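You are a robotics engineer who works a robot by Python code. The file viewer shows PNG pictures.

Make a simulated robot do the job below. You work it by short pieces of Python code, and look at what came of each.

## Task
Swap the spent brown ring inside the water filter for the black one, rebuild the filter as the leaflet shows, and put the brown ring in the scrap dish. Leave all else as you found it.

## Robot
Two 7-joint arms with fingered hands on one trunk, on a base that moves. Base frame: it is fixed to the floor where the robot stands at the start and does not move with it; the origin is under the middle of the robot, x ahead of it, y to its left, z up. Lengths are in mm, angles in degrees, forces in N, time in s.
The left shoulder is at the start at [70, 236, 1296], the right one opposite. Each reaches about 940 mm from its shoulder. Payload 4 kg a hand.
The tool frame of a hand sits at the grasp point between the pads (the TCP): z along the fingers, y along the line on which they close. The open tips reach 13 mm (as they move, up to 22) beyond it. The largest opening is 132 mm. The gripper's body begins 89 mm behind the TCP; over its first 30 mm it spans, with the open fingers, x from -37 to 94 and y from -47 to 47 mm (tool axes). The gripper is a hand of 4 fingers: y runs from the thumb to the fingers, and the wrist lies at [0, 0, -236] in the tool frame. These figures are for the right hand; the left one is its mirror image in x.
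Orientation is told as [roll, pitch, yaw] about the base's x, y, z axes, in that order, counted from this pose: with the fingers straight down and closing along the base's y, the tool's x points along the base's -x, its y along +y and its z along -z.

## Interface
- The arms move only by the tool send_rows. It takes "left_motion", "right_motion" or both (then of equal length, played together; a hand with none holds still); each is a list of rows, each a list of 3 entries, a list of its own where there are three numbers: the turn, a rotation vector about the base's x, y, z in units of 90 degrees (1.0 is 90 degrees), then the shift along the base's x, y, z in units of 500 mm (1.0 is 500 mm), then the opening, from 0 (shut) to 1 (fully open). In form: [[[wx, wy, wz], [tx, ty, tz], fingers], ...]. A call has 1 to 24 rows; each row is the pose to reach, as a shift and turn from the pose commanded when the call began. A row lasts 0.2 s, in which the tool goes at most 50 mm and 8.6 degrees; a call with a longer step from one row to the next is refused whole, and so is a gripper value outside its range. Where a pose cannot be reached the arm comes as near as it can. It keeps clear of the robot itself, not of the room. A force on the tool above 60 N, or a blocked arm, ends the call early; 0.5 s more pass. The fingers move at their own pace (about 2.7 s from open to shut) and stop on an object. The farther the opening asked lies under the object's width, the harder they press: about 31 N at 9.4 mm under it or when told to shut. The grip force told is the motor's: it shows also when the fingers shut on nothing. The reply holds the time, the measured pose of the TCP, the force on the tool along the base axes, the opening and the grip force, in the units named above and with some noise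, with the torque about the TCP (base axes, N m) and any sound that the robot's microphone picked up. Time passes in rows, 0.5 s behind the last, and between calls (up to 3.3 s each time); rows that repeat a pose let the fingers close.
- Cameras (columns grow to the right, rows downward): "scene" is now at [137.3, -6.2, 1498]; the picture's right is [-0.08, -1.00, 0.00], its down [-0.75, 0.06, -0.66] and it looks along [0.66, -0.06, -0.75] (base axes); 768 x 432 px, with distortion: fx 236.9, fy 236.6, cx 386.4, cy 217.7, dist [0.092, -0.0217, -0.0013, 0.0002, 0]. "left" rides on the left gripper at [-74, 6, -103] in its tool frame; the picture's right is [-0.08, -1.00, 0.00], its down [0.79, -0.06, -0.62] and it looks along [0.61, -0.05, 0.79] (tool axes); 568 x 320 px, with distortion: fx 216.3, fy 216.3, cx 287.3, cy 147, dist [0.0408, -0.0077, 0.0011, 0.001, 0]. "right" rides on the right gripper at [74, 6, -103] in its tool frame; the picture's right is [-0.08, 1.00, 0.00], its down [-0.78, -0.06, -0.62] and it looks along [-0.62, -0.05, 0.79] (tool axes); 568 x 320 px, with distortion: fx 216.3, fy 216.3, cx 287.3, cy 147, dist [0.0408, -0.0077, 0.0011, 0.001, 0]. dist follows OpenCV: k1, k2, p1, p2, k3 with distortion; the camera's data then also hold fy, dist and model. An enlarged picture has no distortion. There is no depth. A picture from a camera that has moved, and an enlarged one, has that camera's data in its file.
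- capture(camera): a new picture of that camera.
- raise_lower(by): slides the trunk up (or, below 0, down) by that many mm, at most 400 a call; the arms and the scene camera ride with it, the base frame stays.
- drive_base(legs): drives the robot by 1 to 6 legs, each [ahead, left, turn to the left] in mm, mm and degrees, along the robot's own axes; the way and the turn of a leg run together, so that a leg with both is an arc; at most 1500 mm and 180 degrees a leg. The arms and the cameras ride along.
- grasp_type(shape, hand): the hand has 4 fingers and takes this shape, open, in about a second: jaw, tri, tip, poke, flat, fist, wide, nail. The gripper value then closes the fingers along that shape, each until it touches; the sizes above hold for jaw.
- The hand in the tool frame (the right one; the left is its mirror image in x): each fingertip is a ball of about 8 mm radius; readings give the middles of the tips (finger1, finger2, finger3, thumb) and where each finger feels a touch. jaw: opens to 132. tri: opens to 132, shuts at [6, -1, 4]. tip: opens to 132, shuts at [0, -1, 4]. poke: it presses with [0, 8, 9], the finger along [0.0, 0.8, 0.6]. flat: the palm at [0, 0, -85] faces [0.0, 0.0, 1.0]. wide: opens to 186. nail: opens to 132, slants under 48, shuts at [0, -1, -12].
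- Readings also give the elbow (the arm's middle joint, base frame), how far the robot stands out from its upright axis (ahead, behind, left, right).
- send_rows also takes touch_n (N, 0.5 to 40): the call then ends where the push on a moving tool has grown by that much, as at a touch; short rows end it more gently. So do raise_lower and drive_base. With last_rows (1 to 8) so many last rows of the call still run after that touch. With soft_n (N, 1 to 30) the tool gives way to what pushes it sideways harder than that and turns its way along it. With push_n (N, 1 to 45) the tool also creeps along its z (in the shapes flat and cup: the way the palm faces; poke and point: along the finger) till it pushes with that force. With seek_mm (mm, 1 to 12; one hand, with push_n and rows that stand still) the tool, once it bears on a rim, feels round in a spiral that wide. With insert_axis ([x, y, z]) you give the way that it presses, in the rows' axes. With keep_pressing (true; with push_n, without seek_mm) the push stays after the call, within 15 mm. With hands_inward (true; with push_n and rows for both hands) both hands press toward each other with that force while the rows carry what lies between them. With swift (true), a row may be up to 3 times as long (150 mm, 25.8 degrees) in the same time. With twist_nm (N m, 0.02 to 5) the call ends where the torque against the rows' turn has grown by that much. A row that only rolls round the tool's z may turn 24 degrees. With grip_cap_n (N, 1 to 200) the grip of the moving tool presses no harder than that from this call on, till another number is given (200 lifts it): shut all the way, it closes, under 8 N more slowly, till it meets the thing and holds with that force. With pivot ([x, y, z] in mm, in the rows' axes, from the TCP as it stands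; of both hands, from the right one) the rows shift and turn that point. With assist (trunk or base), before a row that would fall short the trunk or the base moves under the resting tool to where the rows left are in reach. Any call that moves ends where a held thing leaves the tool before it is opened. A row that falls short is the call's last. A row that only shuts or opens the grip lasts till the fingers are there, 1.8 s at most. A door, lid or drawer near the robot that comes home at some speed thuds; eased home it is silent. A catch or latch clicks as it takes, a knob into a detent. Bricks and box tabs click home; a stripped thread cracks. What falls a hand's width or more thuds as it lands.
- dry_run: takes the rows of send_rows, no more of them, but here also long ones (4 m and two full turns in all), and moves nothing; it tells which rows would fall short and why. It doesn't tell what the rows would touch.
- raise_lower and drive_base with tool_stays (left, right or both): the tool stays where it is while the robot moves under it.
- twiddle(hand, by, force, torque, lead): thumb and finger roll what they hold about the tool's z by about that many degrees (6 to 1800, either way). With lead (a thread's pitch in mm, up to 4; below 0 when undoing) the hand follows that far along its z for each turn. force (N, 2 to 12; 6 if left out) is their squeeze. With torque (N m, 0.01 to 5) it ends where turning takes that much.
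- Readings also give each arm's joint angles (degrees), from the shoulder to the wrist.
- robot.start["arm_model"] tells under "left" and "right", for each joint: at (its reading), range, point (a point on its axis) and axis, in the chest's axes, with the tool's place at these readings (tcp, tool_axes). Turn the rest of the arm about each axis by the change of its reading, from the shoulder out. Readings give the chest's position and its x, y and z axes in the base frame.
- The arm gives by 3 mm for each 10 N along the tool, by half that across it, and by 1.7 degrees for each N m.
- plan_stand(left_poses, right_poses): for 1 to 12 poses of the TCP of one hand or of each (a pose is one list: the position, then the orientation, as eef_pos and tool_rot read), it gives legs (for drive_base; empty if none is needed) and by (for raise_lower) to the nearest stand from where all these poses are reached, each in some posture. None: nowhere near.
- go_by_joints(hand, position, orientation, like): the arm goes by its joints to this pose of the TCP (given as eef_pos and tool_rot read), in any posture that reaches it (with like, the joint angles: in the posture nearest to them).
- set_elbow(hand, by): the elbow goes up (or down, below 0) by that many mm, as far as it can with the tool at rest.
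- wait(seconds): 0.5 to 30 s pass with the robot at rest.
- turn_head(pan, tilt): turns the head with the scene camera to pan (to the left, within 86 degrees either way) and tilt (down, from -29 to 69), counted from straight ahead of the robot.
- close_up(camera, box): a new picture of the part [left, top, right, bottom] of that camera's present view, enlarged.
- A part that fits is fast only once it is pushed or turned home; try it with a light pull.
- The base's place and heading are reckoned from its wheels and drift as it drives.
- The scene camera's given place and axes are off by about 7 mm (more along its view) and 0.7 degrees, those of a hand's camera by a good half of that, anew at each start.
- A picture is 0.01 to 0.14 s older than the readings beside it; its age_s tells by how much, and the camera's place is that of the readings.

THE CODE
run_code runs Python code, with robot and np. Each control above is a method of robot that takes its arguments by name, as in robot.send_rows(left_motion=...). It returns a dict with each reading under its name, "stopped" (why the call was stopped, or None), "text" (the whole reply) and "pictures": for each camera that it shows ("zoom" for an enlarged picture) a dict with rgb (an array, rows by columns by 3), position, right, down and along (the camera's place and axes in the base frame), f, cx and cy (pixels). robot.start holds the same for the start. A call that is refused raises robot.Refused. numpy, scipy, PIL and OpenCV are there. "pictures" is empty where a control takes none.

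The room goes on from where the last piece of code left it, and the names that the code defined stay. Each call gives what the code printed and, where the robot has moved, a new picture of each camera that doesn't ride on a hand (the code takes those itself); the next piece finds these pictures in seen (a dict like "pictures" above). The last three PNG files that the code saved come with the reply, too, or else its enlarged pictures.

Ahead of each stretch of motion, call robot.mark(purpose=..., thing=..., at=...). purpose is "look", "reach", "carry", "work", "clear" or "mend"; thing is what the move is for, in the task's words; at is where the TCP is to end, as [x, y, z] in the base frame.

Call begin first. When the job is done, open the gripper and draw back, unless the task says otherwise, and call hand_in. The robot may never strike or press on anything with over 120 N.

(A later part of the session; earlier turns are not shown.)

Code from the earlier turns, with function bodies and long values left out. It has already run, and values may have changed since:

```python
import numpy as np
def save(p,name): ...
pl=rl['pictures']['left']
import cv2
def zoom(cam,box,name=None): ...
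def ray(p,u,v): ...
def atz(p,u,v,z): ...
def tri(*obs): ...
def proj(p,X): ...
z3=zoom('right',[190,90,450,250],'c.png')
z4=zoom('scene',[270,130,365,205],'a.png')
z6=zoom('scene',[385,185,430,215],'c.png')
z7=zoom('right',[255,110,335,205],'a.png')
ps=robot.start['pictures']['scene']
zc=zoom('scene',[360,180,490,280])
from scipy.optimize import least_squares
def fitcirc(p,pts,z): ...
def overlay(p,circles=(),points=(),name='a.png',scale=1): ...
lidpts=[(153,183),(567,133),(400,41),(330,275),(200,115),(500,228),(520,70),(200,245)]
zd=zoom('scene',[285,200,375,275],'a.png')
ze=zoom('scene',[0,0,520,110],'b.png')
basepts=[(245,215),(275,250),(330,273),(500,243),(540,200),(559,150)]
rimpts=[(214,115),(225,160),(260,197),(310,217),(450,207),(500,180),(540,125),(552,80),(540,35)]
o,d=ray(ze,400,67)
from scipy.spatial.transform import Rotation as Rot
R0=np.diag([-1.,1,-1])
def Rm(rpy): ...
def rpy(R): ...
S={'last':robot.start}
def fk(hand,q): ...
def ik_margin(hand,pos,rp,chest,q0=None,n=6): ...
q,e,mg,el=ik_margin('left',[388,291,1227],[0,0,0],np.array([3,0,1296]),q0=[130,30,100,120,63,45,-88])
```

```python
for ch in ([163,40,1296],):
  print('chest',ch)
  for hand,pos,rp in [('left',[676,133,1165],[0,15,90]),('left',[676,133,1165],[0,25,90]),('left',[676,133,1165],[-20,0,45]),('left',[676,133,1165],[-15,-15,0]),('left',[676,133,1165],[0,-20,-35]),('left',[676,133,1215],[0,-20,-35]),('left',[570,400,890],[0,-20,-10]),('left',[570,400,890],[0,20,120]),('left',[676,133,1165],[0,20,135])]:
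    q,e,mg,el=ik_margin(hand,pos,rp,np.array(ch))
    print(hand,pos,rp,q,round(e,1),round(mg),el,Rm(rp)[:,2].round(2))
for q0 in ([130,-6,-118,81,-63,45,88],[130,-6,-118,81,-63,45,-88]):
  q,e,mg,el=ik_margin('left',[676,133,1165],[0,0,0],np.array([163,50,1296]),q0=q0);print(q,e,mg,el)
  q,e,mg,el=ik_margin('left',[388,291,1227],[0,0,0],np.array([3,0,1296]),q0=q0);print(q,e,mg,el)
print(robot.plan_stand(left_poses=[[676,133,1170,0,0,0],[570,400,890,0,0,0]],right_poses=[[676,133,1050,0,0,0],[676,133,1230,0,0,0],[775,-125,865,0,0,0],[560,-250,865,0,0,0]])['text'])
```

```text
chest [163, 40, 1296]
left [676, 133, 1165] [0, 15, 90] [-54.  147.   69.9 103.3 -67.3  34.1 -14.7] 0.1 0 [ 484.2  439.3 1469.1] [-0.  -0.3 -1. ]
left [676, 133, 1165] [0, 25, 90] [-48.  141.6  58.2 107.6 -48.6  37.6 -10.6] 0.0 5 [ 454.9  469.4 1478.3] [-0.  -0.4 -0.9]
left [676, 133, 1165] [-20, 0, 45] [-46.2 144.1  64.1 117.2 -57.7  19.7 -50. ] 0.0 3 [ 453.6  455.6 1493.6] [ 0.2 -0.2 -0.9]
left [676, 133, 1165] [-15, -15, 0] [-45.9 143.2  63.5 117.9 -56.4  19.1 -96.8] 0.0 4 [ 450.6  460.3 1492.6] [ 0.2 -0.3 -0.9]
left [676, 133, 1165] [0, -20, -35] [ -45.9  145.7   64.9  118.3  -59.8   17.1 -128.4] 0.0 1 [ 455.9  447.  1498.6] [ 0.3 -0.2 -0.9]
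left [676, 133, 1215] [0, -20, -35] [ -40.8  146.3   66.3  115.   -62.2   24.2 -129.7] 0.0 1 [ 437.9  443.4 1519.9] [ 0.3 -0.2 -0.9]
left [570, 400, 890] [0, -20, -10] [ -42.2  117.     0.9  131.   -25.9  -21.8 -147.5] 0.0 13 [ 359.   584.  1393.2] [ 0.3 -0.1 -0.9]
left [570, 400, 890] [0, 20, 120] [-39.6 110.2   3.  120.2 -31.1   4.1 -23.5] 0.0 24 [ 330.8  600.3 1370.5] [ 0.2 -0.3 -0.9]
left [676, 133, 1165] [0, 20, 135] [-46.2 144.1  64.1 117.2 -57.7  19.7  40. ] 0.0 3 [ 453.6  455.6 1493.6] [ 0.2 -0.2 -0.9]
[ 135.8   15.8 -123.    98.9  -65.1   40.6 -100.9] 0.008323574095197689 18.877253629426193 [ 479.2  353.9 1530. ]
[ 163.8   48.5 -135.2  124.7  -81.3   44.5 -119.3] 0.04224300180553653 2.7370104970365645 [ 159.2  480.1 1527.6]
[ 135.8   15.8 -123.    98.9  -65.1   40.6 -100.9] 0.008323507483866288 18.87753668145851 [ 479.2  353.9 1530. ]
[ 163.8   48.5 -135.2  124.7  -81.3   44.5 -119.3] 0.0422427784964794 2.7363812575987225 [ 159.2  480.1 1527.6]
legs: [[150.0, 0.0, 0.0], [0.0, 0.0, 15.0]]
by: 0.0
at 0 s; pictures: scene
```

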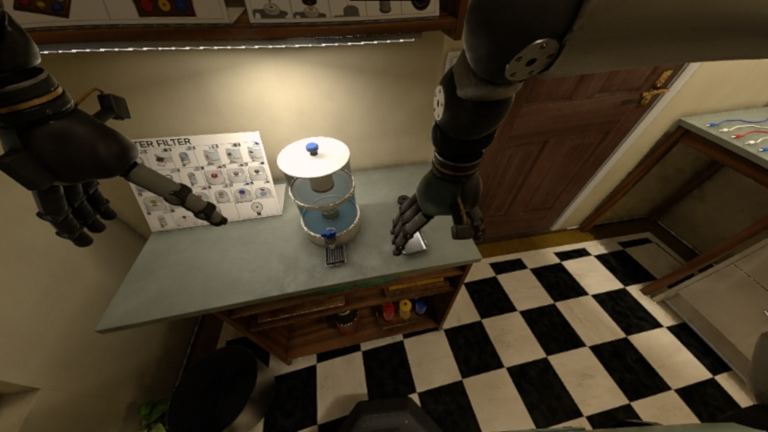

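```python
qa=np.array(robot.start['arm_model']['left']['at'])
ch=np.array([163,70,1296])
for tgt,rp in (([640,200,1240],[0,0,0]),([640,200,1240],[0,0,90]),([600,260,1240],[0,0,90])):
  qb,e,mg,el=ik_margin('left',tgt,rp,ch,q0=[135,15,-123,99,-65,40,-100+rp[2]]);print(qb,e,mg)
  for s in np.linspace(0,1,9):
    p,R,pts=fk('left',qa+(qb-qa)*s); print(round(s,2),p+ch,'wrist',pts[5]+ch,'elbow',pts[3]+ch,R[:,2])
```

```text
[ 148.3   21.7 -125.5  104.   -68.7   49.3 -105.6] 0.012972615067988915 15.31255945029389
0.0 [ 544.3  361.1 1230.7] wrist [ 543.3  360.9 1467. ] elbow [ 274.8  507.9 1576.5] [ 0.  0. -1.]
0.12 [ 546.   416.8 1248.5] wrist [ 509.5  480.6 1473.1] elbow [ 202.9  580.1 1509.1] [ 0.2 -0.3 -1. ]
0.25 [ 554.7  424.9 1236.4] wrist [ 498.6  551.1 1428.2] elbow [ 184.9  629.5 1416. ] [ 0.2 -0.5 -0.8]
0.38 [ 577.8  382.5 1221.7] wrist [ 531.1  556.9 1374. ] elbow [ 225.1  651.6 1333.6] [ 0.2 -0.7 -0.6]
0.5 [ 599.   304.4 1220.2] wrist [ 588.6  502.2 1349.1] elbow [ 305.4  645.2 1294.2] [ 0.  -0.8 -0.5]
0.62 [ 603.2  219.5 1224.7] wrist [ 636.7  409.1 1361.7] elbow [ 393.   612.5 1312.5] [-0.1 -0.8 -0.6]
0.75 [ 597.6  160.5 1220.6] wrist [ 655.7  309.8 1394.3] elbow [ 453.6  558.1 1381.9] [-0.2 -0.6 -0.7]
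0.88 [ 606.4  151.8 1213.9] wrist [ 652.1  234.3 1430.6] elbow [ 464.   488.3 1478.2] [-0.2 -0.3 -0.9]
1.0 [ 640.  200. 1240.] wrist [ 640.   199.9 1476.3] elbow [ 418.7  409.3 1570.2] [ 0. -0. -1.]
[ 148.2   21.7 -125.3  104.   -68.9   49.2  -15.6] 0.012388815756854013 15.134291314009147
0.0 [ 544.3  361.1 1230.7] wrist [ 543.3  360.9 1467. ] elbow [ 274.8  507.9 1576.5] [ 0.  0. -1.]
0.12 [ 546.   416.8 1248.5] wrist [ 509.5  480.6 1473.1] elbow [ 203.   580.1 1509.2] [ 0.2 -0.3 -1. ]
0.25 [ 554.7  425.1 1236.4] wrist [ 498.6  551.2 1428.2] elbow [ 184.9  629.5 1416. ] [ 0.2 -0.5 -0.8]
0.38 [ 577.7  382.8 1221.6] wrist [ 531.   557.1 1374.1] elbow [ 225.1  651.6 1333.7] [ 0.2 -0.7 -0.6]
0.5 [ 599.   304.8 1220. ] wrist [ 588.5  502.5 1349.1] elbow [ 305.3  645.3 1294.2] [ 0.  -0.8 -0.5]
0.62 [ 603.3  220.  1224.5] wrist [ 636.6  409.5 1361.6] elbow [ 392.8  612.6 1312.3] [-0.1 -0.8 -0.6]
0.75 [ 597.8  160.9 1220.6] wrist [ 655.7  310.3 1394.3] elbow [ 453.5  558.3 1381.6] [-0.2 -0.6 -0.7]
0.88 [ 606.5  152.1 1213.9] wrist [ 652.2  234.6 1430.6] elbow [ 464.1  488.5 1477.9] [-0.2 -0.3 -0.9]
1.0 [ 640.  200. 1240.] wrist [ 640.   199.9 1476.3] elbow [ 419.1  409.5 1569.9] [ 0. -0. -1.]
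[ 153.4   32.5 -126.7  114.3  -72.5   47.6  -18.1] 0.016296677204007584 11.450798959537394
0.0 [ 544.3  361.1 1230.7] wrist [ 543.3  360.9 1467. ] elbow [ 274.8  507.9 1576.5] [ 0.  0. -1.]
0.12 [ 538.8  418.8 1247.3] wrist [ 504.   474.7 1474.3] elbow [ 198.8  575.1 1514.9] [ 0.1 -0.2 -1. ]
0.25 [ 540.   428.5 1234.5] wrist [ 485.6  542.2 1434.3] elbow [ 173.5  623.4 1427.1] [ 0.2 -0.5 -0.8]
0.38 [ 556.   390.7 1218.6] wrist [ 507.7  551.6 1384.8] elbow [ 203.9  649.  1347.1] [ 0.2 -0.7 -0.7]
0.5 [ 572.5  322.2 1215. ] wrist [ 555.1  507.4 1360.6] elbow [ 274.4  650.6 1305.6] [ 0.1 -0.8 -0.6]
0.62 [ 575.8  250.4 1218. ] wrist [ 597.3  429.6 1370.4] elbow [ 354.9  629.6 1318.1] [-0.1 -0.8 -0.6]
0.75 [ 571.5  204.7 1215.7] wrist [ 615.6  346.1 1399.8] elbow [ 412.9  589.3 1380.5] [-0.2 -0.6 -0.8]
0.88 [ 578.   206.2 1213.6] wrist [ 613.2  283.9 1434. ] elbow [ 424.9  534.5 1471.8] [-0.1 -0.3 -0.9]
1.0 [ 600.  260. 1240.] wrist [ 600.   259.9 1476.3] elbow [ 382.7  469.9 1562.8] [ 0. -0. -1.]
at 0 s; pictures: none, as the robot has not moved
```

```python
print('left wall',atz(pl,205,150,0),atz(pl,185,80,0),atz(pl,222,205,0))
zk0=zoom('scene',[290,133,335,165]); save(zk0,'b.png')
zs0=zoom('scene',[330,0,480,75]); save(zs0,'c.png')
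robot.mark(purpose='reach',thing='water filter',at=[553,-47,1142])
r=robot.drive_base(legs=[[160,70,0]]); S['last']=r; print(r['text'])
```

```text
left wall [-659.   856.6    0. ] [-98.8 892.3   0. ] [-1350.3   795.5     0. ]
clock: 2.1
left_eef_pos: [551.3, 364.3, 1226.4]
left_tool_rot: [-0.1, 0.3, 0.0]
left_ft_force: [1.0, 1.3, 0.0]
left_torque: [0.01, 0.01, -0.04]
left_gripper_width: 131.7
left_grip_force: 0.1
left_shape: jaw
left_fingertips: [[-22.2, 73.7, 4.8], [-0.1, 74.7, 4.9], [23.0, 73.0, 4.8], [-0.4, -76.0, 4.2]]
left_joint angles: [-3.8, 142.0, 26.3, 126.6, -62.9, 49.4, -116.0]
left_elbow: [277.3, 511.2, 1578.4]
right_eef_pos: [555.7, -46.1, 1140.7]
right_tool_rot: [-0.1, 0.3, 0.0]
right_ft_force: [-0.7, 0.8, 0.9]
right_torque: [-0.04, -0.02, 0.01]
right_gripper_width: 131.6
right_grip_force: 0.0
right_shape: jaw
right_fingertips: [[22.9, 73.8, 4.4], [-0.6, 74.4, 4.7], [-22.7, 73.9, 4.5], [0.0, -75.8, 4.3]]
right_joint angles: [122.6, 33.5, -95.1, 127.3, -83.7, 29.5, 94.2]
right_elbow: [491.8, -329.9, 1460.8]
trunk travel left (down, up): [-775.0, 165.0]
robot x, y, heading: [158.5, 67.3, -0.2]
stands out: [491.0, 288.0, 520.0, 466.0]
chest position: [165.3, 72.2, 1295.6]
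chest axes: [[1.0, 0.0003, -0.0042], [-0.0003, 1.0, -0.0011], [0.0042, 0.0011, 1.0]]
head pan, tilt: [-4.8, 48.6]
at 2 s; pictures: scene, b.png, c.png
```

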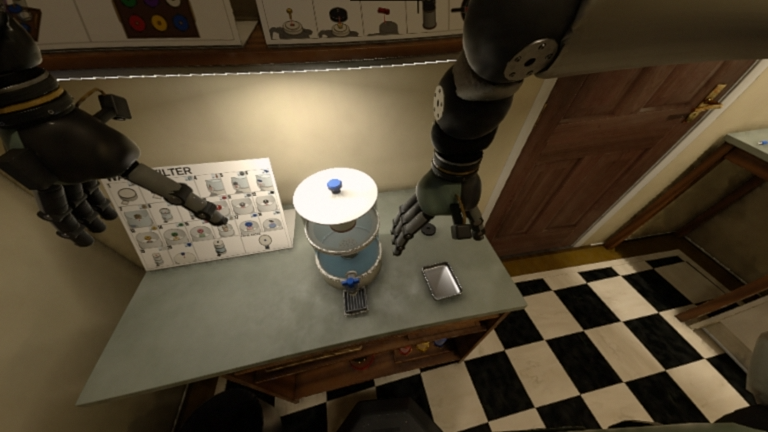

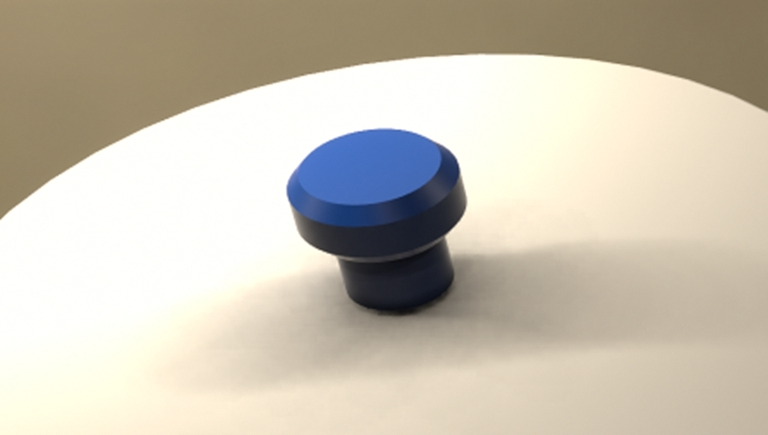

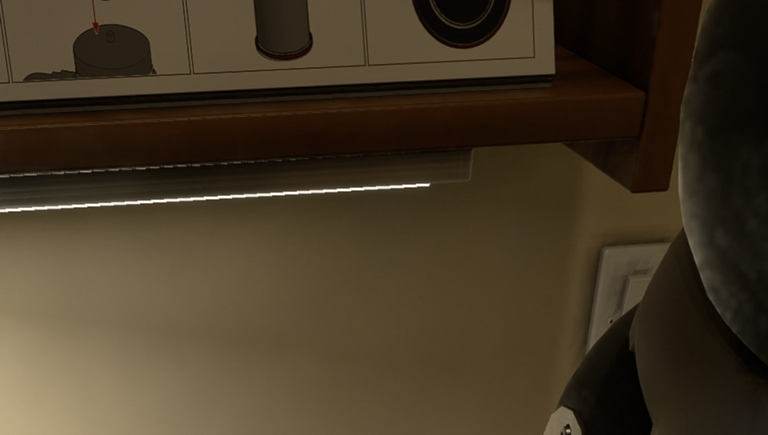

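```python
ps1=seen['scene']; print({k:v for k,v in ps1.items() if k!='rgb'})
y1=zoom('scene',[130,210,240,270],'a.png')
zk1=zoom('scene',[310,170,360,205],'b.png')
zs1=zoom('scene',[230,10,470,90],'c.png')
```

```text
{'position': array([ 301. ,   65.5, 1497.7]), 'right': array([-0.1, -1. ,  0. ]), 'down': array([-0.7,  0.1, -0.7]), 'along': array([ 0.7, -0.1, -0.8]), 'f': 236.9, 'cx': 386.4, 'cy': 217.7, 'fy': 236.6, 'dist': array([ 0.1, -0. , -0. ,  0. ,  0. ]), 'model': 'radial', 'age_s': 0.04}
at 2 s; pictures: a.png, b.png, c.png
```

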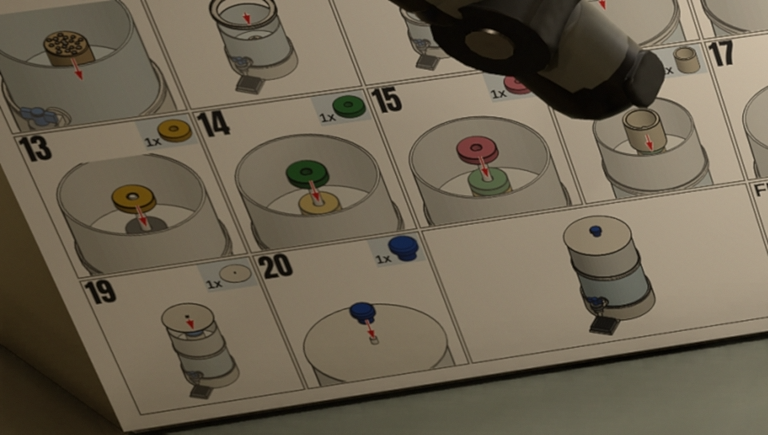

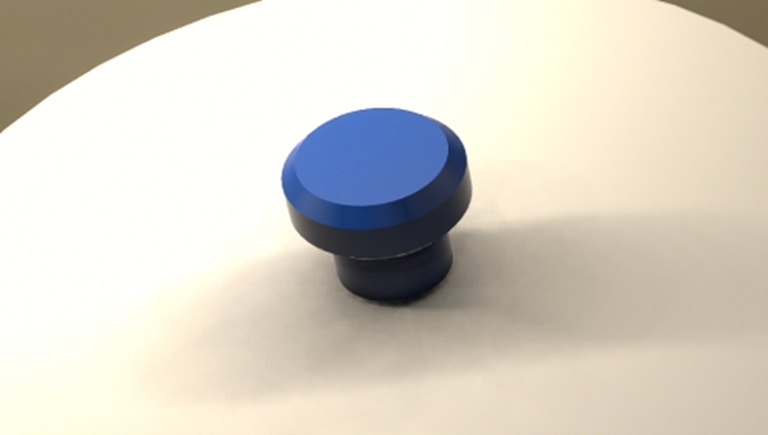

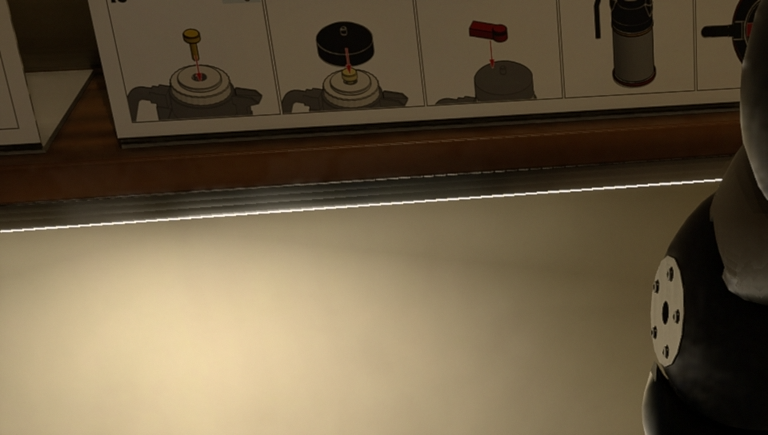

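```python
print('knob top',tri((zk0,371,166),(zk1,371,157)))
print('shelf card corner',tri((ze,362,31),(zs1,119,139)))
print('shelf card2 corner',tri((ze,333,37),(zs1,41,143)))
print('shelf low edge',tri((zs0,100,167),(zs1,600,160)))
y2=zoom('scene',[405,210,545,320],'a.png')
y3=zoom('scene',[285,160,395,325],'b.png')
pr1=robot.capture(camera='right')['pictures']['right']; save(pr1,'c.png')
print('left corner',tri((ps,96,330),(ps1,78,403)),'right corner',tri((ps,482,258),(ps1,526,305)))
```

```text
knob top (array([ 742.6,  151.5, 1129.2]), [0.9, 0.9])
shelf card corner (array([ 789.9,  215.9, 1378.6]), [1.7, 1.7])
shelf card2 corner (array([ 854.9,  281.4, 1360.9]), [0.5, 0.5])
shelf low edge (array([ 591.5,   10. , 1408.2]), [9.7, 9.7])
left corner (array([427.1, 747.1, 783.8]), [1.2, 1.2]) right corner (array([ 548.1, -368.4,  786.9]), [1.3, 1.3])
at 2 s; pictures: a.png, b.png, c.png
```

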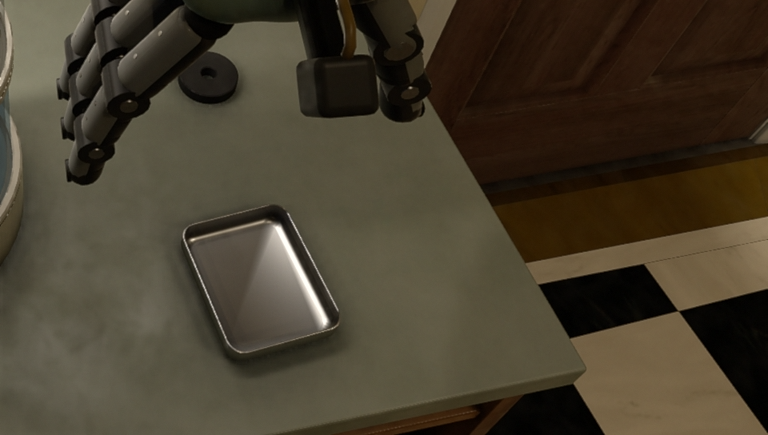

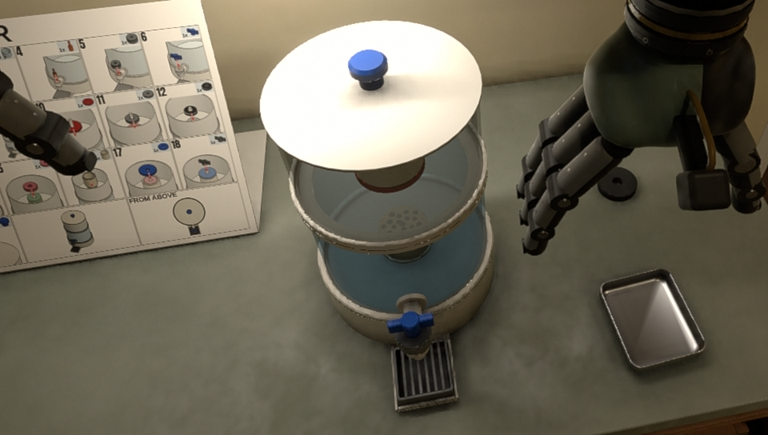

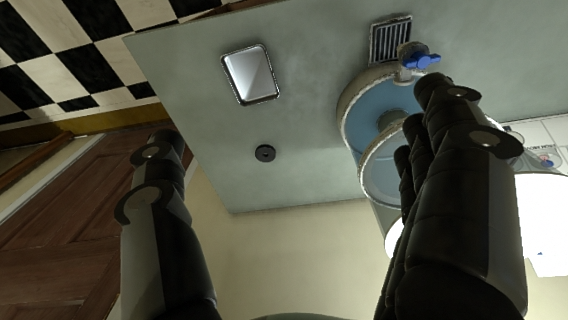

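```python
y4=zoom('right',[200,30,330,180],'a.png')
y5=zoom('scene',[410,215,450,245],'b.png')
y6=zoom('scene',[220,20,330,90],'c.png')
print('ring scene',tri((z6,331,205),(y2,208.5,72)))
print('ring right',tri((z7,286.5,280.5),(pr1,265,154)))
print('ring all',tri((z6,331,205),(y2,208.5,72),(z7,286.5,280.5),(pr1,265,154)))
print('corner',tri((zc,632,340),(y2,586,372)),tri((z3,30,46),(pr1,121,38)))
print('tray corner',tri((zd,474,368),(y3,458,398)),tri((zd,355,386),(y3,396,409)))
print('tap',tri((zd,370,187),(y3,411,319)))
```

```text
ring scene (array([ 843.8, -138.9,  802. ]), [0.1, 0.1])
ring right (array([ 835.6, -125.4,  814.5]), [0.1, 0.1])
ring all (array([ 822.4, -128.3,  827. ]), [6.7, 3.4, 3.6, 6.0])
corner (array([ 542.9, -366.9,  793.6]), [0.3, 0.3]) (array([ 551.4, -352.7,  798.4]), [1.2, 1.2])
tray corner (array([562.6,  95.3, 789.1]), [0.6, 0.6]) (array([555.8, 163.5, 790. ]), [0.6, 0.6])
tap (array([590.5, 132.2, 929.9]), [0.6, 0.6])
at 2 s; pictures: a.png, b.png, c.png
```

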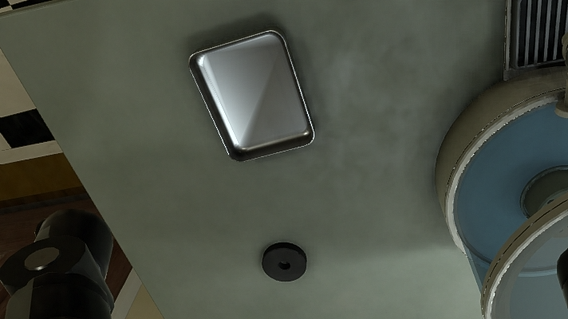

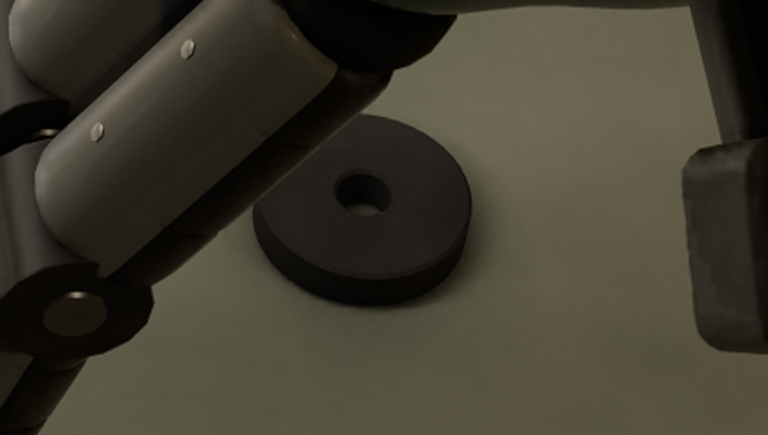

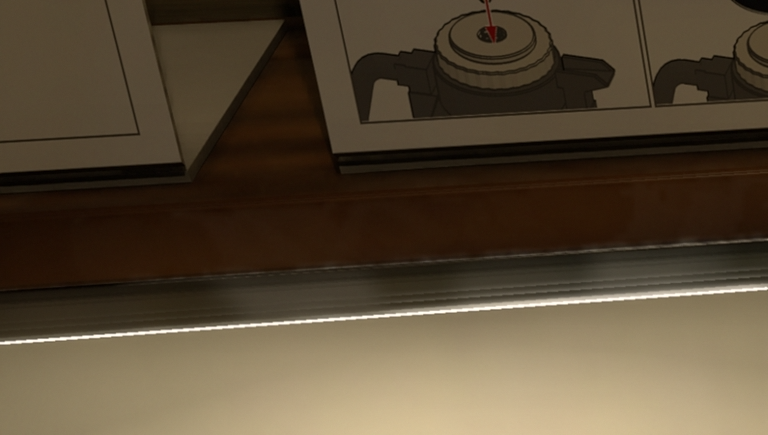

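```python
print('shelf',tri((ze,362.5,31),(y6,336,154)),tri((ze,333,37),(y6,183,163)))
print('cabinet foot',atz(ps,380,338,0),atz(ps,290,362,0),atz(ps1,440,372,0))
for z in (200,300): print('base',[atz(pl,u,v,z) for u,v in ((325,30),(372,34),(388,70),(290,68),(288,105),(375,118))])
for ch in ([165,72,1296],[215,72,1296],[225,72,1296]):
  print('chest',ch)
  for hand,pos,rp in [('right',[742,151,1000],[0,0,0]),('right',[742,151,1200],[0,0,0]),('right',[742,151,1080],[0,0,90]),('right',[840,-132,797],[0,0,0]),('right',[600,-280,797],[0,0,0]),('right',[760,-250,797],[0,0,0]),('left',[742,151,1200],[0,0,90]),('left',[600,400,820],[0,0,90])]:
    q,e,mg,el=ik_margin(hand,pos,rp,np.array(ch),q0=[130,10,-120,90,-65,40,(88 if hand=='right' else -10)])
    print(hand,pos,rp,q,round(e,1),round(mg),el)
```

```text
shelf (array([ 796.1,  217.4, 1377.4]), [1.8, 1.8]) (array([ 855.4,  281.5, 1360.8]), [0.5, 0.5])
cabinet foot [534.2  -3.4   0. ] [465.9 482.2   0. ] [ 513.2 -235.5    0. ]
base [array([278.6, 107.6, 200. ]), array([ 277.7, -113.4,  200. ]), array([ 121.5, -249.3,  200. ]), array([ 94.7, 253.8, 200. ]), array([-114.8,  246.8,  200. ]), array([-160.5, -278. ,  200. ])]
base [array([294.9, 124.4, 300. ]), array([294. , -77.1, 300. ]), array([ 151.7, -200.9,  300. ]), array([127.3, 257.7, 300. ]), array([-63.7, 251.3, 300. ]), array([-105.3, -227. ,  300. ])]
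chest [165, 72, 1296]
right [742, 151, 1000] [0, 0, 0] [ 107.7  -12.  -121.5   61.7  -66.2   31.7   75.6] 0.0 11 [ 554.7  -65.5 1383. ]
right [742, 151, 1200] [0, 0, 0] [ 133.2  -17.6 -134.    58.6  -60.2   64.1   76.8] 0.1 5 [ 482.4  -37.9 1503.3]
right [742, 151, 1080] [0, 0, 90] [ 118.3  -12.9 -124.2   63.1  -65.2   42.6  -13.1] 0.0 10 [ 532.7  -61.5 1439.4]
right [840, -132, 797] [0, 0, 0] [  78.4    4.8 -122.4   26.7  -62.9   23.1   31. ] 0.1 21 [ 569.7 -166.4 1210.7]
right [600, -280, 797] [0, 0, 0] [  75.1   61.  -105.6  103.1  -63.6  -13.2   40. ] 0.0 20 [ 417.8 -453.2 1238.4]
right [760, -250, 797] [0, 0, 0] [  79.9   36.  -109.5   65.1  -63.6    3.    31.2] 0.0 20 [ 523.7 -344.3 1234.5]
left [742, 151, 1200] [0, 0, 90] [ 135.6    6.6 -130.    79.4  -67.    50.5  -23.3] 0.0 17 [ 488.6  322.5 1531.6]
left [600, 400, 820] [0, 0, 90] [  81.    59.1 -109.6  107.   -65.1  -12.   -44. ] 0.0 19 [ 431.   589.9 1255.1]
chest [215, 72, 1296]
right [742, 151, 1000] [0, 0, 0] [ 110.2   -7.4 -117.8   77.2  -64.4   26.3   85.6] 0.0 16 [ 606.2  -91.8 1401.5]
right [742, 151, 1200] [0, 0, 0] [ 136.   -10.5 -123.    72.9  -63.2   55.2   83.1] 0.0 12 [ 527.2  -74.9 1527.4]
right [742, 151, 1080] [0, 0, 90] [ 121.1   -7.6 -118.7   78.3  -63.5   36.8   -3.4] 0.0 15 [ 580.6  -90.8 1460.3]
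right [840, -132, 797] [0, 0, 0] [  80.3   19.5 -111.7   55.9  -64.3    6.    39.5] 0.0 20 [ 612.2 -252.5 1229.1]
right [600, -280, 797] [0, 0, 0] [  70.8   66.9 -103.1  112.   -63.7  -18.    41.7] 0.0 20 [ 434.5 -471.7 1235.9]
right [760, -250, 797] [0, 0, 0] [  79.8   43.8 -108.9   80.1  -63.3   -2.8   36.8] 0.0 21 [ 546.9 -383.1 1238.9]
left [742, 151, 1200] [0, 0, 90] [ 139.    12.5 -125.1   92.8  -66.1   46.6  -14.9] 0.0 18 [ 520.5  357.  1545.5]
left [600, 400, 820] [0, 0, 90] [  77.9   64.8 -108.2  116.1  -65.6  -16.9  -41.5] 0.0 18 [ 450.6  608.5 1251.1]
chest [225, 72, 1296]
right [742, 151, 1000] [0, 0, 0] [ 110.7   -6.8 -117.3   79.8  -64.1   25.5   87.4] 0.0 16 [ 616.   -95.5 1404.4]
right [742, 151, 1200] [0, 0, 0] [ 136.5   -9.4 -121.5   75.5  -63.1   54.1   84.8] 0.0 14 [ 535.7  -81.3 1531.3]
right [742, 151, 1080] [0, 0, 90] [ 121.6   -6.9 -117.9   80.9  -63.2   36.    -1.5] 0.0 16 [ 589.7  -95.1 1463.7]
right [840, -132, 797] [0, 0, 0] [  80.6   21.3 -111.6   60.   -64.     4.6   41.4] 0.0 20 [ 619.7 -263.  1231.4]
right [600, -280, 797] [0, 0, 0] [  69.7   68.1 -102.5  113.7  -63.7  -19.    42. ] 0.0 20 [ 437.6 -474.9 1235.4]
right [760, -250, 797] [0, 0, 0] [  79.7   45.2 -108.8   82.7  -63.3   -3.9   37.8] 0.0 21 [ 551.5 -389.6 1239.3]
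left [742, 151, 1200] [0, 0, 90] [ 139.6   13.6 -124.3   95.2  -66.    46.   -13.3] 0.0 18 [ 527.1  363.  1547.5]
left [600, 400, 820] [0, 0, 90] [  77.1   65.9 -107.7  117.8  -65.8  -17.9  -41.2] 0.0 18 [ 454.3  611.8 1250.1]
at 2 s; pictures: none, as the robot has not moved
```

```python
def plane(p,a,b):
    o,d1=ray(p,*a);_,d2=ray(p,*b);n=np.cross(d1,d2);n/=np.linalg.norm(n);return n,n@o
def line_at_y(P1,P2,y):
    A=np.array([P1[0],P2[0],[0,1,0]]);return np.linalg.solve(A,[P1[1],P2[1],y])
P1=plane(zs0,(0,172),(640,135)); P2=plane(zs1,(0,204),(720,157))
for y in (-100,0,150,300): print(line_at_y(P1,P2,y))
P1=plane(zs0,(0,210),(430,184.5)); P2=plane(zs1,(0,231),(720,180))
for y in (0,150,300): print('led',line_at_y(P1,P2,y))
print('wall',atz(y3,530,85,790),atz(y3,255,115,790))
print('edge',atz(ps1,78,403,790),atz(ps1,526,305,790))
print('leaflet foot',atz(y3,257,236,790),atz(ps1,146,270,790))
for nm,z,pts in (('lid',None,None),): pass
lid1=[(261,105),(482,82),(385,20),(360,169),(300,50),(450,135),(460,45),(290,150)]
for z in (1095,1100,1105,1110): print(z,fitcirc(y3,lid1,z),fitcirc(z4,lidpts,z))
print(fitcirc(zk1,[(293,177),(448,143),(380,108),(362,206),(320,127),(430,180)],1129))
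print(fitcirc(zk1,[(282,180),(467,155),(362,228),(430,208),(300,212)],1126))
```

```text
[ 856.2 -100.  1344.6]
[ 849.5    0.  1343. ]
[ 839.5  150.  1340.7]
[ 829.4  300.  1338.3]
led [ 873.2    0.  1322.7]
led [ 856.   150.  1322.2]
led [ 838.7  300.  1321.7]
wall [1062.9  -39.1  790. ] [1029.2  398.6  790. ]
edge [425.8 742.7 790. ] [ 546.3 -365.1  790. ]
leaflet foot [798.6 355.8 790. ] [760.7 784.6 790. ]
1095 (array([744.2, 151.6]), np.float64(99.28298031949403), np.float64(3.6232495849100417)) (array([745.2, 150.2]), np.float64(99.29527854800739), np.float64(3.5275368062600165))
1100 (array([738.7, 150.5]), np.float64(98.05026390132058), np.float64(3.5782626270658255)) (array([737.6, 148.3]), np.float64(98.06332720126234), np.float64(3.4837708409339996))
1105 (array([733.2, 149.5]), np.float64(96.81754748315055), np.float64(3.5332756692258727)) (array([730.1, 146.3]), np.float64(96.83137585450922), np.float64(3.4400048756005077))
1110 (array([727.7, 148.4]), np.float64(95.58483106498043), np.float64(3.488288711388819)) (array([722.6, 144.4]), np.float64(95.59942450775986), np.float64(3.39623891027135))
(array([742.5, 152.5]), np.float64(14.39165062677022), np.float64(0.559620832053497))
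(array([743.2, 152.3]), np.float64(17.598180046761073), np.float64(0.31943114252731775))
at 2 s; pictures: none, as the robot has not moved
```

```python
from scipy.spatial.transform import Slerp
OPEN={'left':1.0,'right':1.0}
def pose(hand):
    r=S['last']; return np.array(r[hand+'_eef_pos'],float),Rm(r[hand+'_tool_rot'])
def show(r,hands=('right',)):
    for h in hands:
        print(h,'pos',np.array(r[h+'_eef_pos']),'rot',np.array(r[h+'_tool_rot']),'F',np.array(r[h+'_ft_force']),'T',r[h+'_torque'],'w',r[h+'_gripper_width'],'grip',r[h+'_grip_force'],'q',np.array(r[h+'_joint angles']).round())
    known=('left_','right_','trunk','robot x','stands out','chest','head pan','clock')
    ex=[l for l in r['text'].split('\n') if not l.startswith(known) or 'touch' in l or 'mean' in l]
    print('  t',r.get('clock'),'stopped:',r['stopped'],ex)
def path(hand,wps,step=32,ang=6.5,blend=25,ease=True,minrows=1):
    """wps: list of (pos, rpy or None, opening or None). Gives list of (pos,R,open)."""
    p0,Rc=pose(hand); P=[p0];RR=[Rc];O=[OPEN[hand]]
    for w in wps:
        P.append(np.array(w[0],float)); RR.append(RR[-1] if len(w)<2 or w[1] is None else Rm(w[1])); O.append(O[-1] if len(w)<3 or w[2] is None else w[2])
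    L=[0]
    for i in range(1,len(P)):
        a=np.degrees(Rot.from_matrix(RR[i]@RR[i-1].T).magnitude())
        L.append(L[-1]+max(np.linalg.norm(P[i]-P[i-1])/step,a/ang,abs(O[i]-O[i-1])*13.5,1e-3))
    L=np.array(L); P=np.array(P); sl=Slerp(L,Rot.from_matrix(RR))
    def at(s): return np.array([np.interp(s,L,P[:,k]) for k in range(3)])
    n=max(minrows,int(np.ceil(L[-1]+(1.5 if ease and L[-1]>1.5 else 0))))
    t=np.linspace(0,1,401); ramp=min(0.45,1.5/n) if ease else 1e-6
    v=np.clip(np.minimum(t,1-t)/ramp,0.0,1); c=np.r_[0,np.cumsum((v[1:]+v[:-1])/2)]; c/=c[-1]
    out=[]
    for k in range(1,n+1):
        s=L[-1]*np.interp(k/n,t,c); s=min(s,L[-1])
        h=min(blend/step,s,L[-1]-s)
        p=np.mean([at(s+e*h) for e in np.linspace(-1,1,9)],0) if len(P)>2 else at(s)
        out.append((p,sl(s).as_matrix(),float(np.interp(s,L,O))))
    return out
def torows(pts,p0,Rc):
    return [[list(map(float,Rot.from_matrix(R@Rc.T).as_rotvec()/(np.pi/2))),list(map(float,(p-p0)/500)),float(np.clip(o,0,1))] for p,R,o in pts]
def go(hand,wps,hold=0,quiet=False,dry=False,step=32,ang=6.5,blend=25,ease=True,minrows=1,**kw):
    pts=path(hand,wps,step,ang,blend,ease,minrows); pts+= [pts[-1]]*hold
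    p0,Rc=pose(hand)
    if dry:
        sub=pts if len(pts)<=24 else [pts[int(i)] for i in np.linspace(0,len(pts)-1,24)]
        print(len(pts),robot.dry_run(**{hand+'_motion':torows(sub,p0,Rc)})['text']); return
    k=int(np.ceil(len(pts)/24)); sz=int(np.ceil(len(pts)/k))
    while pts:
        ch,pts=pts[:sz],pts[sz:]
        r=robot.send_rows(**{hand+'_motion':torows(ch,p0,Rc)},**kw); S['last']=r; OPEN[hand]=ch[-1][2]
        if r['stopped']: break
        p0,Rc=ch[-1][0],ch[-1][1]
    if not quiet: show(r,(hand,))
    return r
def grip(hand,o,n=1,quiet=False,**kw):
    r=robot.send_rows(**{hand+'_motion':[[[0,0,0],[0,0,0],float(o)]]*n},**kw); S['last']=r; OPEN[hand]=o
    if not quiet: show(r,(hand,))
    return r
qa=np.array(S['last']['left_joint angles']); ch=np.array(S['last']['chest position'])
qb,e,mg,el=ik_margin('left',[722,170,1195],[0,0,90],ch,q0=[135,15,-123,99,-65,40,-10]);print(qb,e,mg)
for s in np.linspace(0,1,11):
    p,R,pts=fk('left',qa+(qb-qa)*s); tips=np.array([p+ch+R@np.array(t) for t in S['last']['left_fingertips']])
    print(round(s,2),p+ch,'wrist',pts[5]+ch,'lowest tip',tips[tips[:,2].argmin()],'cam',p+ch+R@np.array([-84,6,-103]))
go('right',[([742,151,1170],[0,0,0]),([742,151,1000],[0,0,0])],dry=True)
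go('right',[([838,-132,900],[0,0,0]),([838,-132,797],[0,0,0])],dry=True)
```

```text
[ 137.    11.7 -128.3   86.8  -67.    47.2  -21.1] 0.012918820310609458 16.958149720736387
0.0 [ 546.7  363.9 1229.6] wrist [ 546.6  363.7 1465.9] lowest tip [ 546.7  438.6 1224.7] cam [ 630.6  370.  1332.6]
0.1 [ 556.6  415.3 1245.4] wrist [ 526.3  471.5 1472.9] lowest tip [ 509.   470.  1220.5] cam [ 618.4  478.  1345.1]
0.2 [ 567.   440.  1235.5] wrist [ 514.7  550.4 1437.9] lowest tip [ 541.5  498.1 1191.7] cam [ 605.7  543.9 1309.2]
0.3 [ 587.6  429.2 1212.8] wrist [ 530.5  585.6 1380.5] lowest tip [ 550.2  467.6 1157.4] cam [ 613.   554.5 1249.7]
0.4 [ 616.   382.8 1192.4] wrist [ 574.4  572.2 1327.3] lowest tip [ 569.2  406.7 1135.9] cam [ 639.6  513.6 1196.2]
0.5 [ 640.8  310.6 1181.9] wrist [ 631.5  516.4 1297.7] lowest tip [ 585.9  330.9 1131.6] cam [ 670.2  439.4 1165.7]
0.6 [ 653.   230.5 1177.8] wrist [ 682.   432.8 1296.3] lowest tip [ 592.5  256.9 1137.8] cam [ 690.8  356.6 1158.5]
0.7 [ 654.2  163.1 1171.4] wrist [ 713.4  341.1 1315.1] lowest tip [ 591.6  199.1 1144.6] cam [ 699.2  288.2 1167.2]
0.8 [ 658.1  126.3 1161.1] wrist [ 725.5  260.  1343.9] lowest tip [ 594.1  167.5 1148.4] cam [ 702.9  248.6 1188.2]
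0.9 [ 679.9  129.6 1160. ] wrist [ 726.6  201.8 1380.1] lowest tip [ 752.4  110.8 1146.3] cam [ 709.6  240.  1228. ]
1.0 [ 722.  170. 1195.] wrist [ 722.   169.9 1431.3] lowest tip [ 647.3  170.1 1190.1] cam [ 716.  254. 1298.]
16 every row is in reach
right fingertips at the last pose, as now bent (base frame): [[717.0, 224.0, 996.0], [740.0, 224.0, 996.0], [763.0, 224.0, 996.0], [740.0, 75.0, 997.0]]
17 every row is in reach
right fingertips at the last pose, as now bent (base frame): [[813.0, -59.0, 793.0], [836.0, -59.0, 793.0], [859.0, -59.0, 793.0], [836.0, -208.0, 794.0]]
at 2 s; pictures: scene
```

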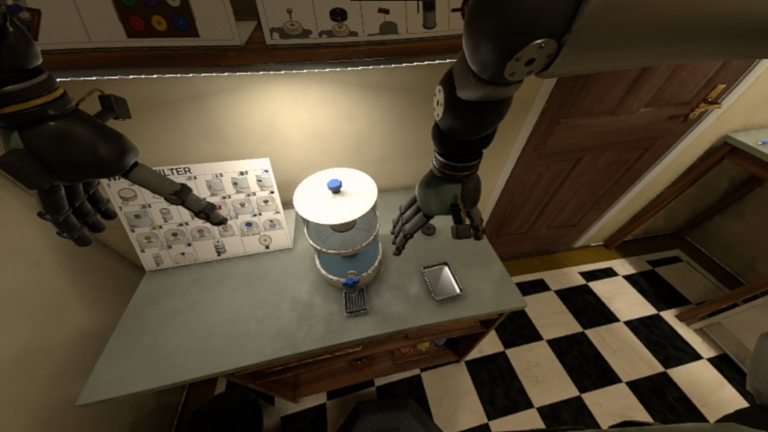

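```python
tg=[715,195,1215]
qb,e,mg,el=ik_margin('left',tg,[0,0,90],ch,q0=[135,15,-123,99,-65,40,-10]);print(qb,e,mg)
for s in np.linspace(0,1,11):
    p,R,pts=fk('left',qa+(qb-qa)*s); tips=np.array([p+ch+R@np.array(t) for t in S['last']['left_fingertips']])
    print(round(s,2),p+ch,'lowest tip',tips[tips[:,2].argmin()])
robot.mark(purpose='reach',thing='lid knob',at=tg)
r=robot.go_by_joints(hand='left',position=tg,orientation=[0,0,90],like=[float(x) for x in qb]); S['last']=r; show(r,('left','right'))
l1=robot.capture(camera='left')['pictures']['left']; save(l1,'a.png')
```

```text
[ 140.3   14.3 -129.9   88.6  -68.2   49.   -23.7] 0.014088124445944499 15.847924922945126
0.0 [ 546.7  363.9 1229.6] lowest tip [ 546.7  438.6 1224.7]
0.1 [ 554.8  415.8 1246.2] lowest tip [ 507.4  470.8 1221.6]
0.2 [ 563.5  440.5 1237.2] lowest tip [ 538.5  499.1 1193.7]
0.3 [ 582.6  429.9 1215.7] lowest tip [ 546.   469.3 1160.5]
0.4 [ 609.7  384.7 1196.9] lowest tip [ 564.2  410.  1140. ]
0.5 [ 633.6  315.2 1187.9] lowest tip [ 580.3  336.9 1136.6]
0.6 [ 645.8  238.8 1185.1] lowest tip [ 587.   266.6 1143.6]
0.7 [ 648.1  175.8 1180.2] lowest tip [ 586.9  213.2 1151.8]
0.8 [ 653.5  143.4 1172.4] lowest tip [ 590.6  185.8 1158.4]
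0.9 [ 675.8  150.7 1175.3] lowest tip [ 748.2  131.  1162.4]
1.0 [ 715.  195. 1215.] lowest tip [ 640.3  195.1 1210.1]
left pos [ 714.6  195.2 1214.9] rot [ 0.1 -0.2 89.9] F [-0.1  0.4  0.7] T [0.01, 0.05, 0.0] w 131.7 grip 0.0 q [ 140.   15. -128.   89.  -71.   48.  -25.]
right pos [ 554.2  -47.4 1140.5] rot [0. 0. 0.] F [-0.6  0.2 -0.4] T [0.0, 0.04, 0.02] w 131.6 grip 0.1 q [122.  34. -95. 128. -84.  29.  94.]
  t 8.7 stopped: None []
at 9 s; pictures: scene, a.png
```

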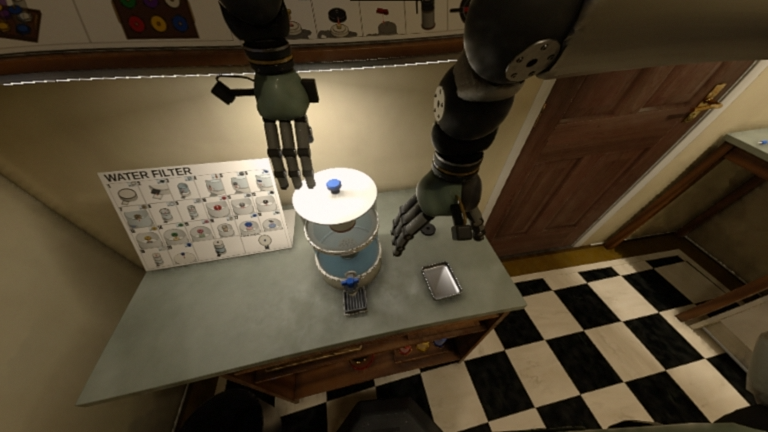

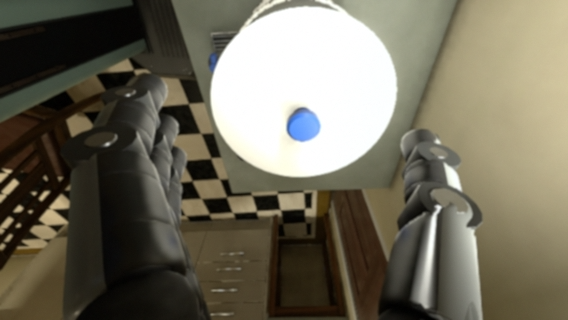

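```python
zl=zoom('left',[275,105,335,145],'a.png')
zk2=zoom('scene',[310,170,360,205],'b.png')
y7=zoom('scene',[95,150,300,275],'c.png')
def blob(p,cond):
    im=np.asarray(p['rgb']).astype(int); m=cond(im[...,0],im[...,1],im[...,2]).astype(np.uint8)
    n,lab,st,ce=cv2.connectedComponentsWithStats(m); i=1+st[1:,4].argmax(); return ce[i],st[i]
print(blob(zl,lambda r,g,b:(b>r+60)))
```

```text
(array([275.3, 169.5]), array([  137,    36,   271,   252, 48821], dtype=int32))
at 9 s; pictures: a.png, b.png, c.png
```

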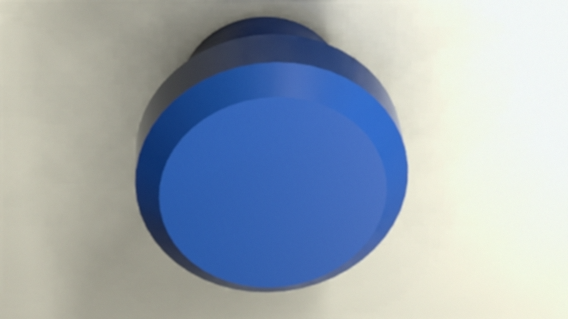

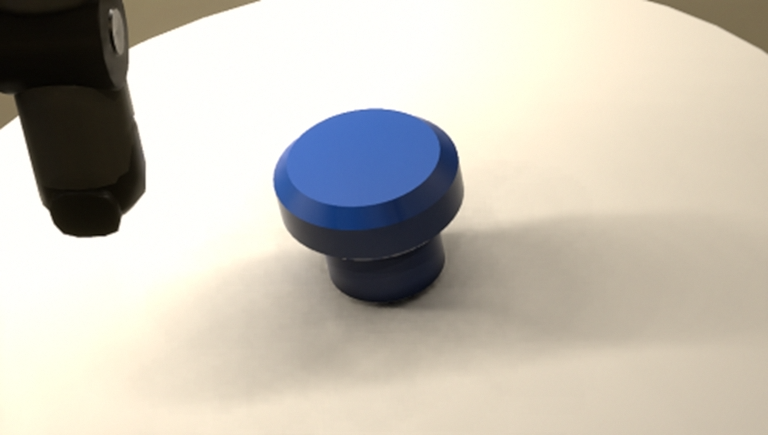

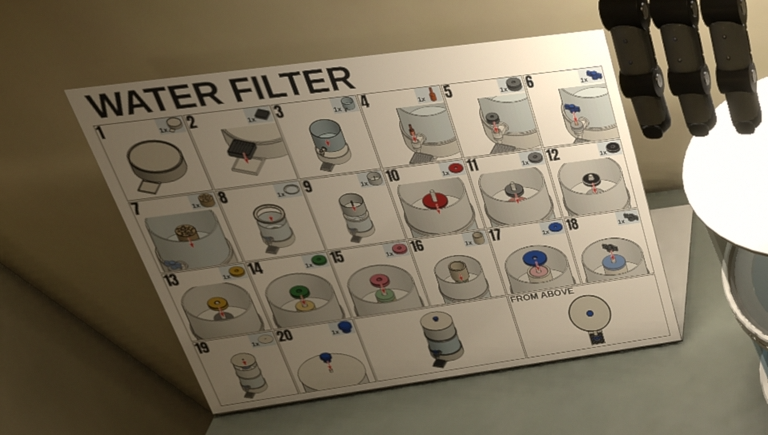

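```python
print(tri((zl,273,192),(zk2,363.5,158)))
for z in (1125,1130,1135): print(z,fitcirc(zl,[(159,195),(387,188),(285,96),(262,287),(190,128),(355,255),(355,120),(190,260)],z),fitcirc(zk2,[(286,178),(440,144),(372,109),(354,207),(312,128),(422,181)],z))
lid2=[(211,90),(397,90),(305,177),(305,7),(238,152),(370,152),(240,32),(368,30)]
for z in (1095,1100,1105): print(z,fitcirc(l1,lid2,z))
```

```text
(array([ 735.9,  151.1, 1134.1]), [0.1, 0.1])
1125 (array([737.1, 144.9]), np.float64(15.198846683185192), np.float64(0.11627015507908034)) (array([747.2, 153.4]), np.float64(14.551268727134298), np.float64(0.4725839075511047))
1130 (array([736.4, 148.1]), np.float64(14.80529808964493), np.float64(0.11325953478361406)) (array([741.2, 152.2]), np.float64(14.356211505564925), np.float64(0.4662490026524466))
1135 (array([735.7, 151.3]), np.float64(14.411749496070511), np.float64(0.11024891452693986)) (array([735.2, 151. ]), np.float64(14.161154284053042), np.float64(0.45991409767874813))
1095 (array([738.4, 146.3]), np.float64(104.16541025532544), np.float64(2.4602003899755545))
1100 (array([737.7, 149.1]), np.float64(101.83090980136899), np.float64(2.4050636712364764))
1105 (array([737.1, 151.8]), np.float64(99.4964093474194), np.float64(2.3499269525015904))
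at 9 s; pictures: none, as the robot has not moved
```

```python
robot.mark(purpose='reach',thing='lid knob',at=[736,151,1127])
go('left',[([736,151,1170],[0,0,90],0.6),([736,151,1127],None,0.45)])
l2=robot.capture(camera='left')['pictures']['left']; save(l2,'a.png')
zoom('scene',[300,150,370,205],'b.png');
```

```text
left pos [ 734.9  150.1 1127.4] rot [-0.2  0.2 89.9] F [-0.8 -0.8 -0.4] T [-0.03, 0.01, 0.0] w 58.9 grip 6.1 q [ 129.   11. -126.   88.  -64.   39.  -17.]
  t 11.0 stopped: None ["left joints allow a turn about the tool's z of: [170.0, -190.0]"]
at 11 s; pictures: scene, a.png, b.png
```

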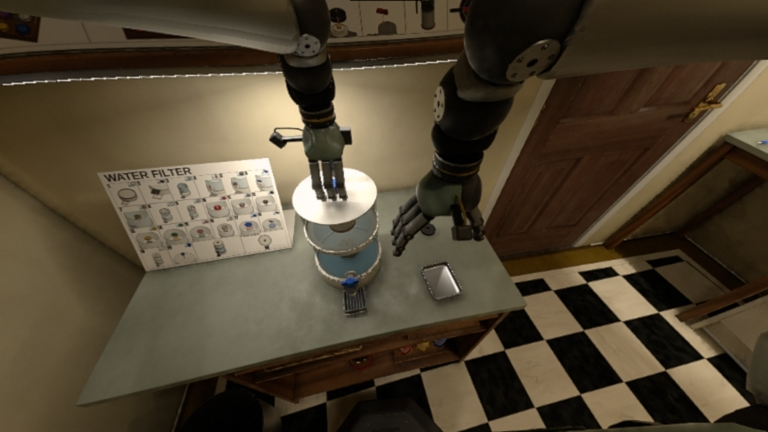

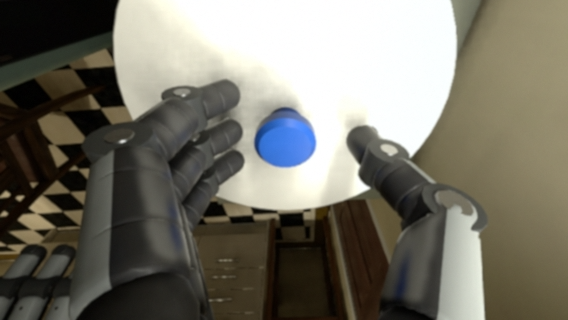

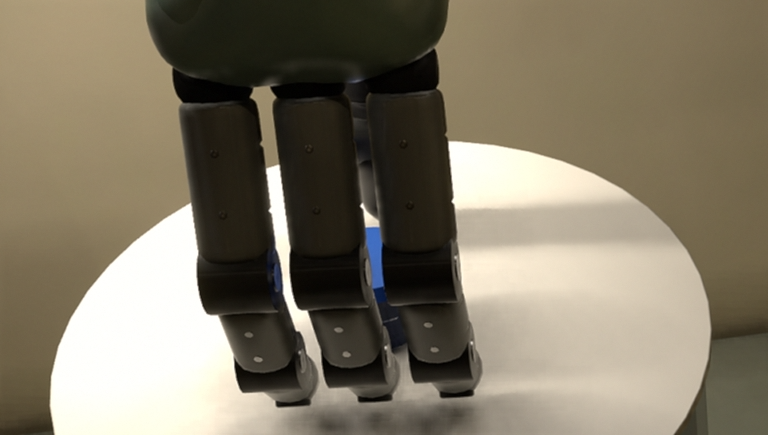

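```python
def tipsw(hand):
    p,R=pose(hand); return np.array([p+R@np.array(t) for t in S['last'][hand+'_fingertips']])
zl2=zoom('left',[190,70,400,190])
print(S['last']['left_fingertips'])
overlay(zl2,circles=[(736,151,1133,14.4)],points=list(tipsw('left'))+[pose('left')[0]],name='a.png',scale=2)
zs=zoom('scene',[300,160,370,205])
overlay(zs,points=list(tipsw('left')),name='b.png')
```

```text
[[-23.0, 35.7, 5.1], [0.6, 36.5, 4.9], [22.7, 35.7, 5.3], [0.1, -41.0, 3.7]]
at 11 s; pictures: a.png, b.png
```

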